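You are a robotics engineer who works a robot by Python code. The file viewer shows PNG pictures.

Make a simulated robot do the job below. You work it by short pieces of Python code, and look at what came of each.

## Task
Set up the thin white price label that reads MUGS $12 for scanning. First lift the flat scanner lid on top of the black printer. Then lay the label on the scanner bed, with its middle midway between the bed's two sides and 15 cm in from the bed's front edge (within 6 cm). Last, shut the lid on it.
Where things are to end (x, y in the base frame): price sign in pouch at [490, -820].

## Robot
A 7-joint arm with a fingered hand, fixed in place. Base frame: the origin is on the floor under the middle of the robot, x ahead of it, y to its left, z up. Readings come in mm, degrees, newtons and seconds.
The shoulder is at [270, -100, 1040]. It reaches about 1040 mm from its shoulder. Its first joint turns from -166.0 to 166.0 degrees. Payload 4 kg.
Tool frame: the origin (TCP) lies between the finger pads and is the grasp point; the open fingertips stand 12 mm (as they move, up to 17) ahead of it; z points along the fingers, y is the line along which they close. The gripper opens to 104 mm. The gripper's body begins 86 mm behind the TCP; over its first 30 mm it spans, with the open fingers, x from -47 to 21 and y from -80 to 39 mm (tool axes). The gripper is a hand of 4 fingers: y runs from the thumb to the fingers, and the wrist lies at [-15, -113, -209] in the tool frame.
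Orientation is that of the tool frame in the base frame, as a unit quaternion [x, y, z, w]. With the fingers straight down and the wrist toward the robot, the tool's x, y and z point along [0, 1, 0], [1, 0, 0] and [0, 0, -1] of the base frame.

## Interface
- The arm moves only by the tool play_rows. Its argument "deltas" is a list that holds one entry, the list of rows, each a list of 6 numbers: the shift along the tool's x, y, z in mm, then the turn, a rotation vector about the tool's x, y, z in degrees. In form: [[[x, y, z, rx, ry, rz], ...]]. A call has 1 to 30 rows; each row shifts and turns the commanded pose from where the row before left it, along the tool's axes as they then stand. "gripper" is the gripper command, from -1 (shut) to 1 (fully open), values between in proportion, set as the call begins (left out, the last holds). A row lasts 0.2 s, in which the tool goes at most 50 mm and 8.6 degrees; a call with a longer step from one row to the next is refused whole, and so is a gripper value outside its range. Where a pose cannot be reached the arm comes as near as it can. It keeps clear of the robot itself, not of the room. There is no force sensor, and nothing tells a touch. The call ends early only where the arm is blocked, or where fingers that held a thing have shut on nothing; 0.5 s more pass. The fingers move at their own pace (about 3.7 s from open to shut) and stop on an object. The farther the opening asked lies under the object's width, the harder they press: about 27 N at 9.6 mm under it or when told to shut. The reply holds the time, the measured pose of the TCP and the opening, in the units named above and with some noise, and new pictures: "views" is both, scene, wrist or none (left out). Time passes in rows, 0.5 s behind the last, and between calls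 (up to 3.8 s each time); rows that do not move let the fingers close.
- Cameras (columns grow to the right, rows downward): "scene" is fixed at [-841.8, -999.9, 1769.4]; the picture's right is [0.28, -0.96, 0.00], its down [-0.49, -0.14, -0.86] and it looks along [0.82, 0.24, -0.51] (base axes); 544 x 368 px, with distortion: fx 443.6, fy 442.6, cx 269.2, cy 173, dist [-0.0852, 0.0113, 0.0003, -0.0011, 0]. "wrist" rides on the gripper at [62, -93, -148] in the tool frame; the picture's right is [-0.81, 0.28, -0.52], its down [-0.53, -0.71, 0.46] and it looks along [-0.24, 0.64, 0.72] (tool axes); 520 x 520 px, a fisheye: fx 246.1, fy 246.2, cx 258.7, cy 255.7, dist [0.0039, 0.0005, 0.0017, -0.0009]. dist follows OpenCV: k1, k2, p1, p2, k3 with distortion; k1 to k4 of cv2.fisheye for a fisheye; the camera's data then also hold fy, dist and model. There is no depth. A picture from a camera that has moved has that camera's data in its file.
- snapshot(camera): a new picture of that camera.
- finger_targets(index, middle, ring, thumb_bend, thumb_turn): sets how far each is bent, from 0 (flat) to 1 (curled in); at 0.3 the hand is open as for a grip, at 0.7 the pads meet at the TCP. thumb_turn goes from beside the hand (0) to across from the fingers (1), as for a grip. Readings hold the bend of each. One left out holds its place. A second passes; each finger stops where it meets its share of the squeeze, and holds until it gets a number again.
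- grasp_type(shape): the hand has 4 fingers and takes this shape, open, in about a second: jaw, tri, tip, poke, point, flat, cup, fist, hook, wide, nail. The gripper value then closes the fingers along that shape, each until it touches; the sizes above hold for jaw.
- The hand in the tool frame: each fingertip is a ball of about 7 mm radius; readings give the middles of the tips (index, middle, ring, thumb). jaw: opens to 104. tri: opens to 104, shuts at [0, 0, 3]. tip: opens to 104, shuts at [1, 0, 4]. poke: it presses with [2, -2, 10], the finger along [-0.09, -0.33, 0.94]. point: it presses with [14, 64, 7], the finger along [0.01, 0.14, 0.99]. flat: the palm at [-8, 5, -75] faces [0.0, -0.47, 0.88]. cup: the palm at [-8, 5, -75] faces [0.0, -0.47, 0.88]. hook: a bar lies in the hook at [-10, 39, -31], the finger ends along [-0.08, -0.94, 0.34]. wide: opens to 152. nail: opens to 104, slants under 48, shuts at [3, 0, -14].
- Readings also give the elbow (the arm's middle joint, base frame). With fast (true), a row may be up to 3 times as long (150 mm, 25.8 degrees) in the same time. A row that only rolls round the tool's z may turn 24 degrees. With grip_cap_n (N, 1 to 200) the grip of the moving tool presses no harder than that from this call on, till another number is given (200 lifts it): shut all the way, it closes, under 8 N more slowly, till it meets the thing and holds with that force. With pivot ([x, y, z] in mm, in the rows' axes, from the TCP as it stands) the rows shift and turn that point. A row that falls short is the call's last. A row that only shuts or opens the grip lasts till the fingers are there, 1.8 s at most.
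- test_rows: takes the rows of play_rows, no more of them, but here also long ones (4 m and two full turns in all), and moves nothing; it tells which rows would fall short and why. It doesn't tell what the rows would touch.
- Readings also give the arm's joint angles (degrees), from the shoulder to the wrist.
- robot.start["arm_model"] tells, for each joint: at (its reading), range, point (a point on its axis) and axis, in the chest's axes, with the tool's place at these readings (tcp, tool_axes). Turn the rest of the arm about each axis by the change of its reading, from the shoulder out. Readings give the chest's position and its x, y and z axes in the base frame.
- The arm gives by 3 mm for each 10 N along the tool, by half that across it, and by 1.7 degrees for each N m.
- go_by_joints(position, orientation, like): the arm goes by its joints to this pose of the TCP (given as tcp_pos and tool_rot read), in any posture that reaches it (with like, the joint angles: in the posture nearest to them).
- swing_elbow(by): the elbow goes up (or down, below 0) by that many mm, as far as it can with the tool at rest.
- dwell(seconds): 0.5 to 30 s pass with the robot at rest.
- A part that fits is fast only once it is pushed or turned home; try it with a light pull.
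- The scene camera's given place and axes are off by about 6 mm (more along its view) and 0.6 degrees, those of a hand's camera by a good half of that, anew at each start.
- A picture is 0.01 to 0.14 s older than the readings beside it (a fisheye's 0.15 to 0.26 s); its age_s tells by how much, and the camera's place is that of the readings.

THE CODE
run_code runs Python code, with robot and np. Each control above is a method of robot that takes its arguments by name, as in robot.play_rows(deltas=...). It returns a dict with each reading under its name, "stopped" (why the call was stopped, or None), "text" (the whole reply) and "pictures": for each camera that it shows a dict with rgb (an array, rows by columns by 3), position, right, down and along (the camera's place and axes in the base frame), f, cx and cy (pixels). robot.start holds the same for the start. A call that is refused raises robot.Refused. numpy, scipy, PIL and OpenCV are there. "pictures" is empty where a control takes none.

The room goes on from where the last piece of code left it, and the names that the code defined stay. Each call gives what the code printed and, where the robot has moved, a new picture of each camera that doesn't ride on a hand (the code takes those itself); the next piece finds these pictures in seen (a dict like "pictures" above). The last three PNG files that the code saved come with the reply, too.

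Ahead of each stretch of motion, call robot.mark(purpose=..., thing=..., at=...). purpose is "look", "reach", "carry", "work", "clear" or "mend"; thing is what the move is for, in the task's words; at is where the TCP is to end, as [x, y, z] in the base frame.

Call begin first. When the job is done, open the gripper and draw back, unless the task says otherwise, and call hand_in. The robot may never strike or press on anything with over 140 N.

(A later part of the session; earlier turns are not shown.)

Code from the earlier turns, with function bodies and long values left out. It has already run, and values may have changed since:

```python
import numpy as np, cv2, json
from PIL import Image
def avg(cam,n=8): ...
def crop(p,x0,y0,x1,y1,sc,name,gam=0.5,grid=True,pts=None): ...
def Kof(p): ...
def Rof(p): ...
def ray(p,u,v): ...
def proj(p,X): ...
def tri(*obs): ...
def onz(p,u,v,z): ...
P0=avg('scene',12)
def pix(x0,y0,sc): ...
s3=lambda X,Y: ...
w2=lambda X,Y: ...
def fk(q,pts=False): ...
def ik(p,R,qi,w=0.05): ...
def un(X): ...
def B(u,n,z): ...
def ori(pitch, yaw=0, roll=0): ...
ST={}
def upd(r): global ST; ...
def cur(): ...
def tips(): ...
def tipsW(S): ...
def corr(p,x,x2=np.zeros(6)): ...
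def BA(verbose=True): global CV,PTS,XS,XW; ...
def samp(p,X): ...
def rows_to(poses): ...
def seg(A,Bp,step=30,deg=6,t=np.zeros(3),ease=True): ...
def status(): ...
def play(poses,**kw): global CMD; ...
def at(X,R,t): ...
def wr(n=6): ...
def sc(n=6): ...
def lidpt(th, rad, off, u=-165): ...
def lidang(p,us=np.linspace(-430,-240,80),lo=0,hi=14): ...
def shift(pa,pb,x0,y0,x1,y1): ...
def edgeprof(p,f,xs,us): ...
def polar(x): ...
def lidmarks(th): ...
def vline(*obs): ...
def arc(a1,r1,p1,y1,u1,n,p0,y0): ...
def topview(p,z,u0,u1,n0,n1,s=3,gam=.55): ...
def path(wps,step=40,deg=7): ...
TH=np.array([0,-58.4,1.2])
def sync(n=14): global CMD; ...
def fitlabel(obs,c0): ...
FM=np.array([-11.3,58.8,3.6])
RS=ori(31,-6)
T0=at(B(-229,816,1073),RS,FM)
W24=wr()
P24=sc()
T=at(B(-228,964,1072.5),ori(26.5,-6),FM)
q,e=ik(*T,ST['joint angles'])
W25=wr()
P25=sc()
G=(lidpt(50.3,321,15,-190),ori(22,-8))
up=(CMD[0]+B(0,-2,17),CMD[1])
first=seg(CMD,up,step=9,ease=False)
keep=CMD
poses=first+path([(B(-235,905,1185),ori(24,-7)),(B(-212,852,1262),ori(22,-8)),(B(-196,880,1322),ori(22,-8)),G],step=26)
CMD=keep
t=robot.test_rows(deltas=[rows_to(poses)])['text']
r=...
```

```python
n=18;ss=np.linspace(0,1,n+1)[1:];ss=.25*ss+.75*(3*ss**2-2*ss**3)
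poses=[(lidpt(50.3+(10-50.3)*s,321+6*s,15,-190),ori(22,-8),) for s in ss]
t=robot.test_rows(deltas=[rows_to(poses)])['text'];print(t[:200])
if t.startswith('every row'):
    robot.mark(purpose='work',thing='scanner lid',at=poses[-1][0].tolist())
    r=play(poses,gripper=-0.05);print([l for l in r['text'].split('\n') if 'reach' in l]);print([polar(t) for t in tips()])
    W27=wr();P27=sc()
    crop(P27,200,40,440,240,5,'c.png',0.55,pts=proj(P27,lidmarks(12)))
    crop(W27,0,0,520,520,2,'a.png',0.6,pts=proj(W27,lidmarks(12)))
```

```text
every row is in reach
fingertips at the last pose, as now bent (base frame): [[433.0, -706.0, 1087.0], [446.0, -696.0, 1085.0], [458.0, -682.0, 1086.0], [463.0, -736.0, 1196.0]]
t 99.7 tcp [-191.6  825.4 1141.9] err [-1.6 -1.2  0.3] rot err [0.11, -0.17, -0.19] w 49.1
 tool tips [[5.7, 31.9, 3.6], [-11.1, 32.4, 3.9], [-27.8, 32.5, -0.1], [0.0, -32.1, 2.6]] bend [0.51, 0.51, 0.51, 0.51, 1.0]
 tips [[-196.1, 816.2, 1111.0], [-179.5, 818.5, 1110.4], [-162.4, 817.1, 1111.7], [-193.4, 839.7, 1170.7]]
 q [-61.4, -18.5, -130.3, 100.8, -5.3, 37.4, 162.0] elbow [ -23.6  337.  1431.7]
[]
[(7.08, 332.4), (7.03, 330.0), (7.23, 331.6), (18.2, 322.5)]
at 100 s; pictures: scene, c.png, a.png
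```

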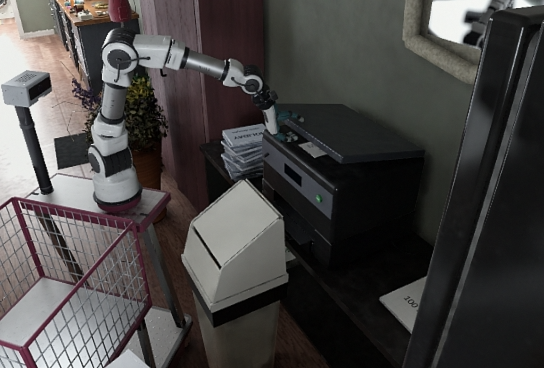

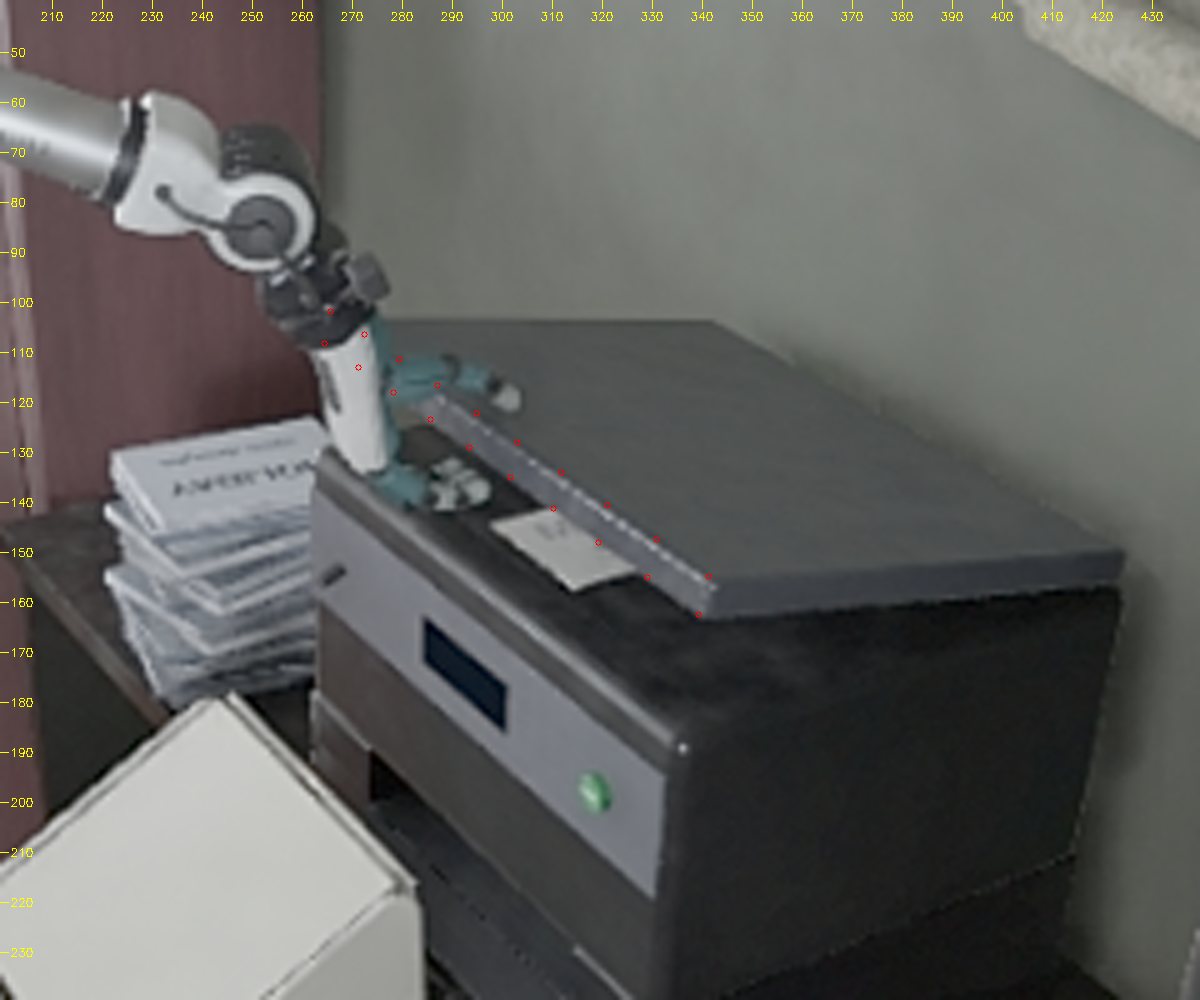

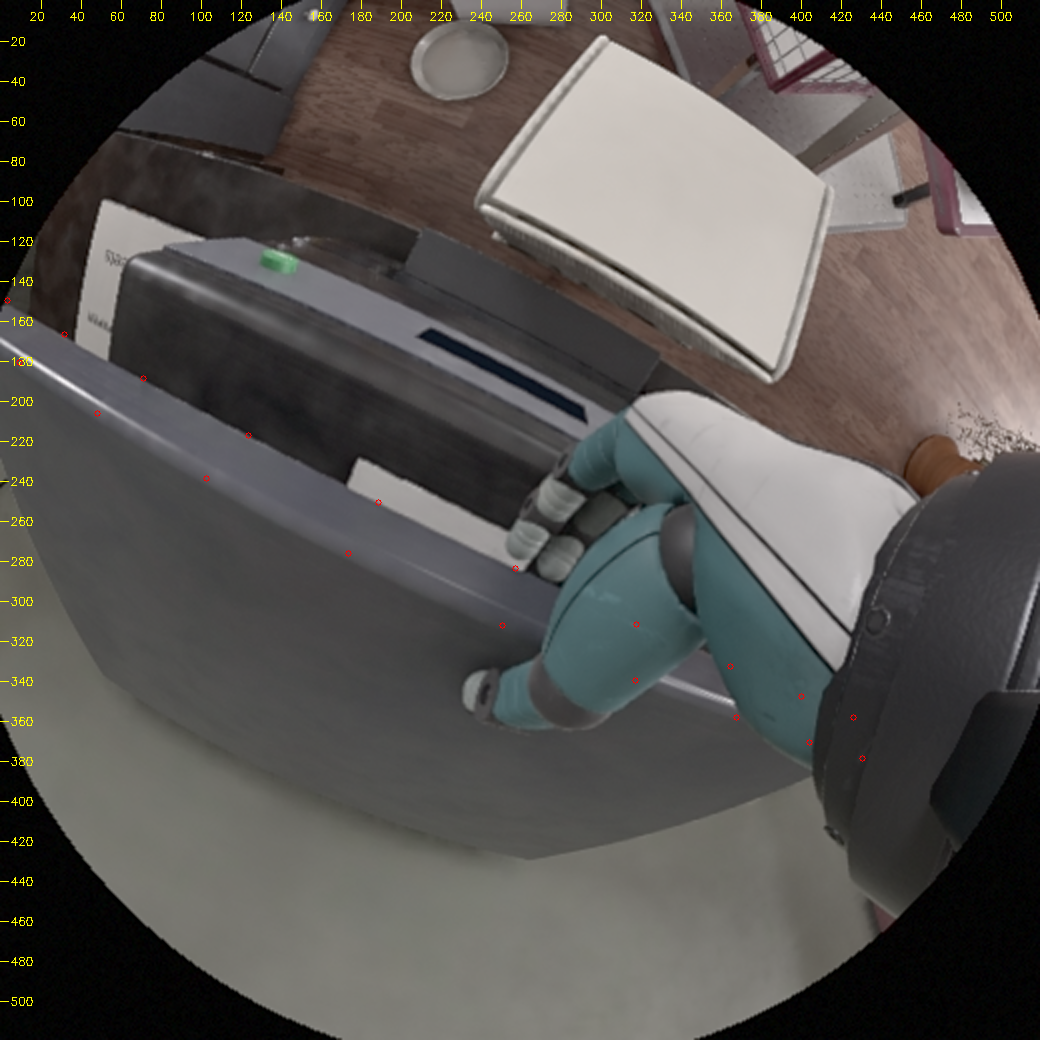

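```python
TH=np.array([0,-59.1,2.2]);Rc=ori(31,-6)
T=at(B(-194,823,1102),Rc,TH);x=un(T[0])
T1=(B(x[0],x[1]+2,1143),Rc);T2=(B(x[0],x[1],1133),Rc)
poses=seg(CMD,T1,step=8)+[T2]+seg(T2,T,step=10)
t=robot.test_rows(deltas=[rows_to(poses)])['text'];print(len(poses),t[:200])
if t.startswith('every row'):
    robot.mark(purpose='work',thing='scanner lid',at=T[0].tolist())
    r=play(poses,gripper=1);print([l for l in r['text'].split('\n') if 'reach' in l])
    W28=wr();P28=sc()
    crop(P28,200,40,440,240,5,'c.png',0.55,pts=proj(P28,lidmarks(0)))
    crop(W28,0,0,520,520,2,'a.png',0.6,pts=proj(W28,lidmarks(0)))
    print('lid vs start',shift(P0,P28,322,165,380,186),'printer',shift(P0,P28,305,190,335,225))
```

```text
18 every row is in reach
fingertips at the last pose, as now bent (base frame): [[410.0, -686.0, 1023.0], [423.0, -675.0, 1023.0], [435.0, -662.0, 1025.0], [435.0, -707.0, 1079.0]]
t 103.7 tcp [-191.4  788.9 1054.4] err [-0.8 -1.9  1.9] rot err [0.27, -0.2, -0.13] w 98.9
 tool tips [[5.2, 57.7, 3.0], [-11.2, 59.5, 4.1], [-27.7, 59.6, 0.3], [1.5, -60.3, 0.5]] bend [0.3, 0.3, 0.3, 0.33, 0.97]
 tips [[-193.9, 761.6, 1003.3], [-177.6, 763.3, 1001.2], [-160.8, 761.7, 1003.0], [-196.0, 819.9, 1106.0]]
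 q [-62.7, -22.0, -133.1, 107.2, -11.5, 37.0, 163.4] elbow [ -47.4  345.  1419.6]
[]
lid vs start [0.08, 0.22] printer [-0.01, 0.06]
at 104 s; pictures: scene, c.png, a.png
```

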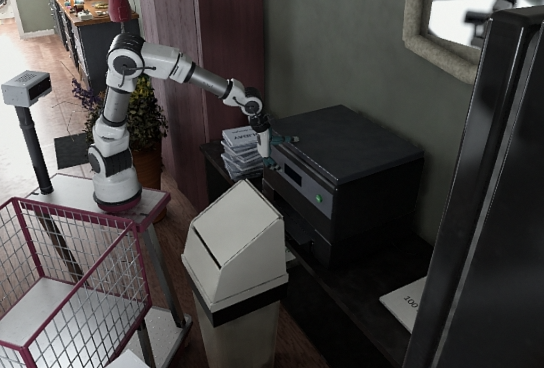

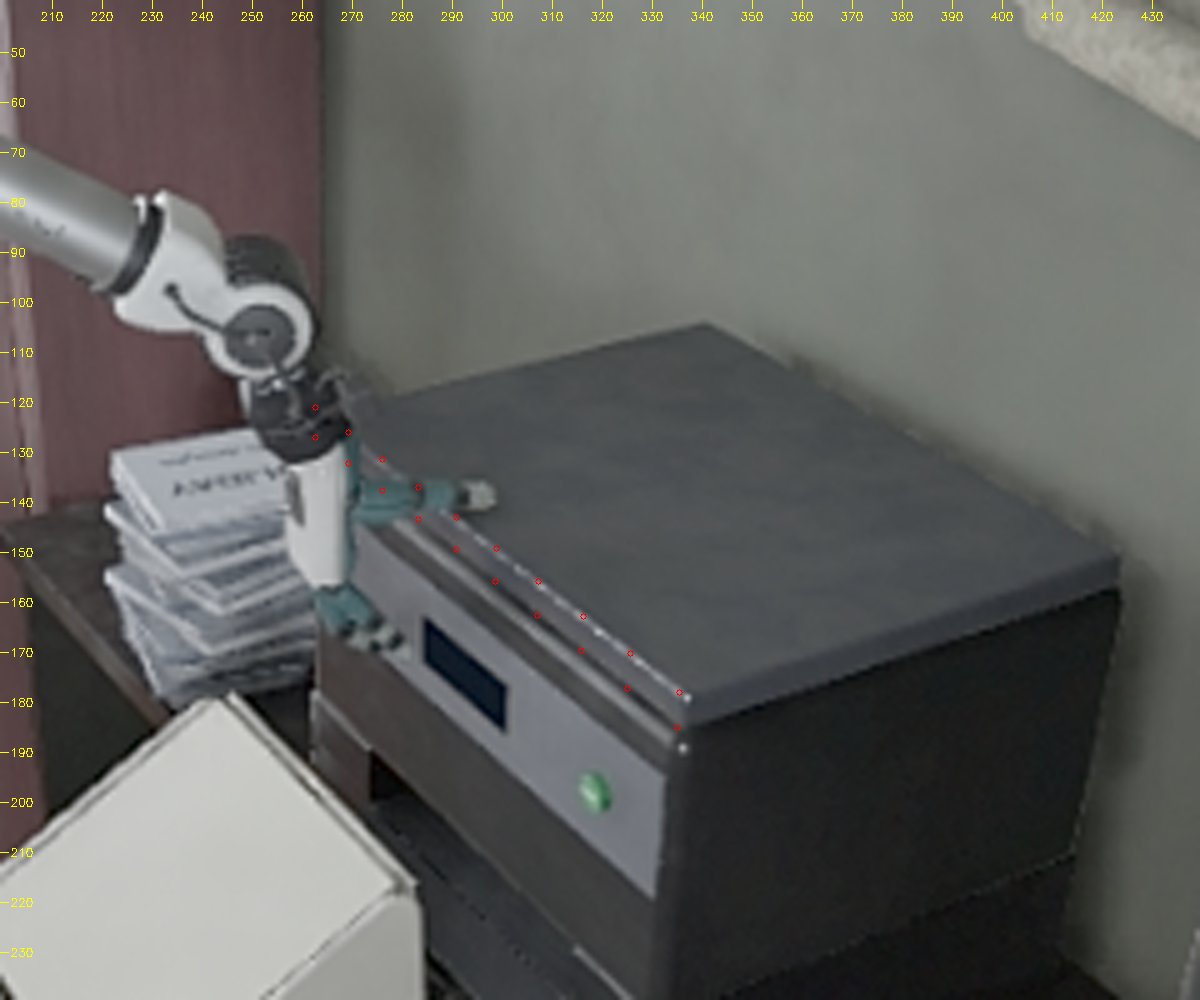

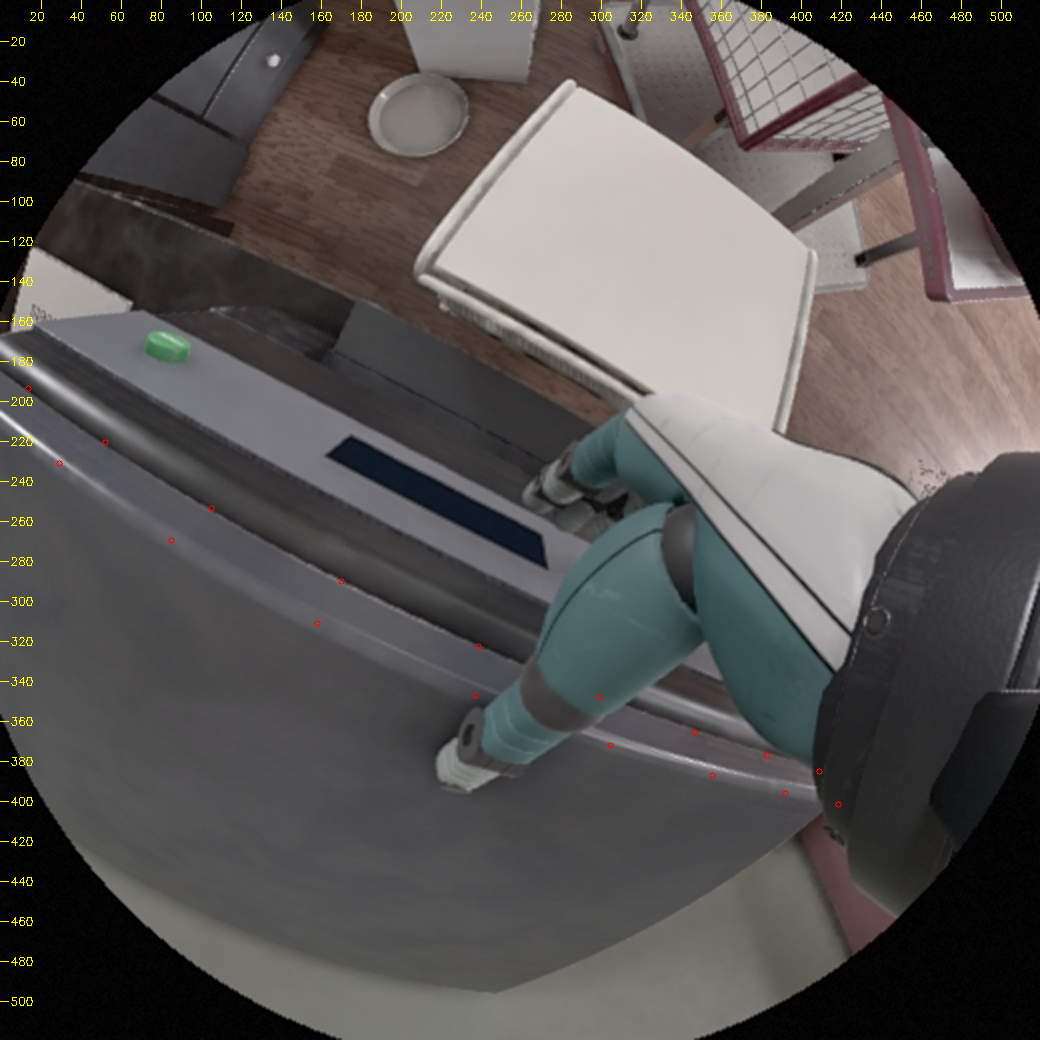

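```python
E=(B(-190,650,1210),ori(24,-6))
poses=path([(CMD[0]+B(0,-12,28),CMD[1]),E],step=28)
t=robot.test_rows(deltas=[rows_to(poses)])['text'];print(len(poses),t[:60],[un(T_[0])[1].round() for T_ in poses])
if t.startswith('every row'):
    robot.mark(purpose='clear',thing='scanner lid',at=E[0].tolist())
    r=play(poses)
    P29=sc(10)
    crop(P29,0,0,544,368,2,'c.png',0.6)
    dd=np.abs(P29['rgb']-P0['rgb']).mean(2);Image.fromarray(np.clip(dd*6,0,255).astype(np.uint8)).resize((1088,736)).save('a.png')
    print('lid',shift(P0,P29,322,165,380,186),'printer',shift(P0,P29,305,190,335,225),'bin',shift(P0,P29,180,200,290,330),'paper',shift(P0,P29,392,280,425,330))
```

```text
10 every row is in reach
fingertips at the last pose, as now be [np.float64(786.0), np.float64(778.0), np.float64(767.0), np.float64(752.0), np.float64(735.0), np.float64(715.0), np.float64(695.0), np.float64(677.0), np.float64(661.0), np.float64(650.0)]
t 106.2 tcp [-190.2  648.6 1211.5] err [-0.2 -1.4  1.5] rot err [-0.11, 0.01, -0.12] w 102.0
 tool tips [[5.2, 57.7, 3.0], [-11.2, 59.5, 4.1], [-27.7, 59.6, 0.3], [0.6, -60.0, 0.8]] bend [0.3, 0.3, 0.3, 0.32, 0.97]
 tips [[-193.3, 627.3, 1157.6], [-177.0, 629.3, 1155.5], [-160.3, 627.5, 1156.9], [-193.3, 673.6, 1265.9]]
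 q [-25.7, 10.3, -127.6, 111.5, 35.4, 59.7, 115.6] elbow [ 157.8  310.2 1462.4]
lid [0.1, 0.22] printer [0.02, 0.02] bin [-0.02, 0.04] paper [0.05, -0.05]
at 106 s; pictures: scene, c.png, a.png
```

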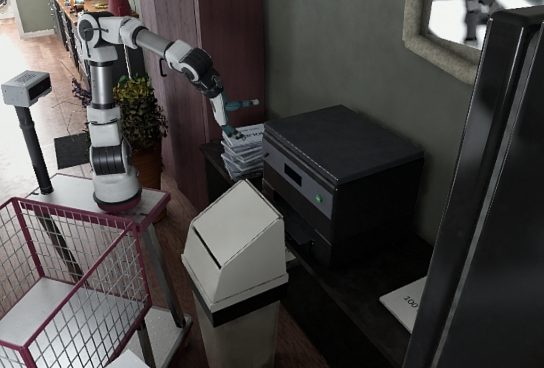

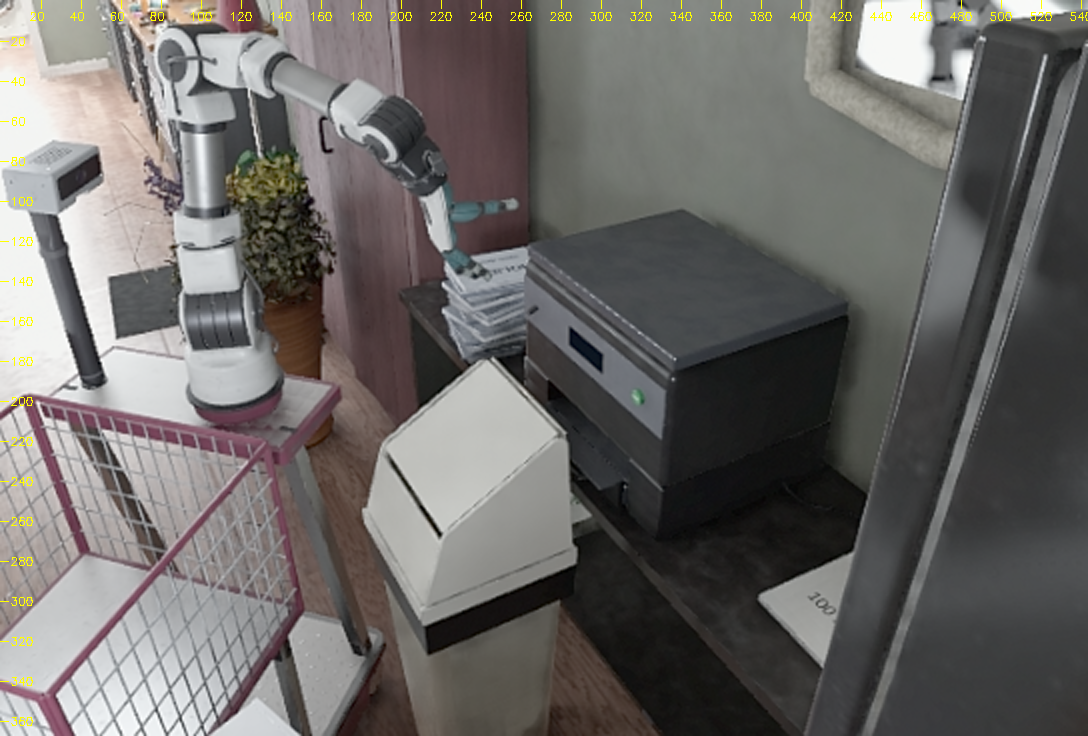

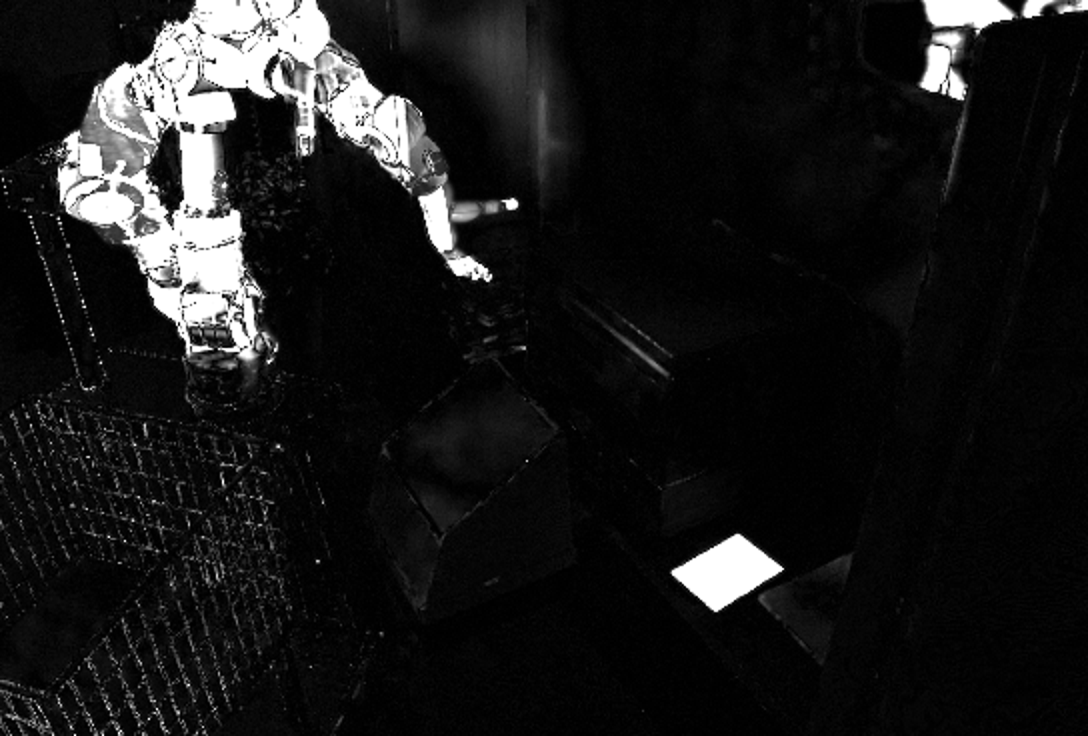

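Request:
hand_in()

```text
Handed in.
```

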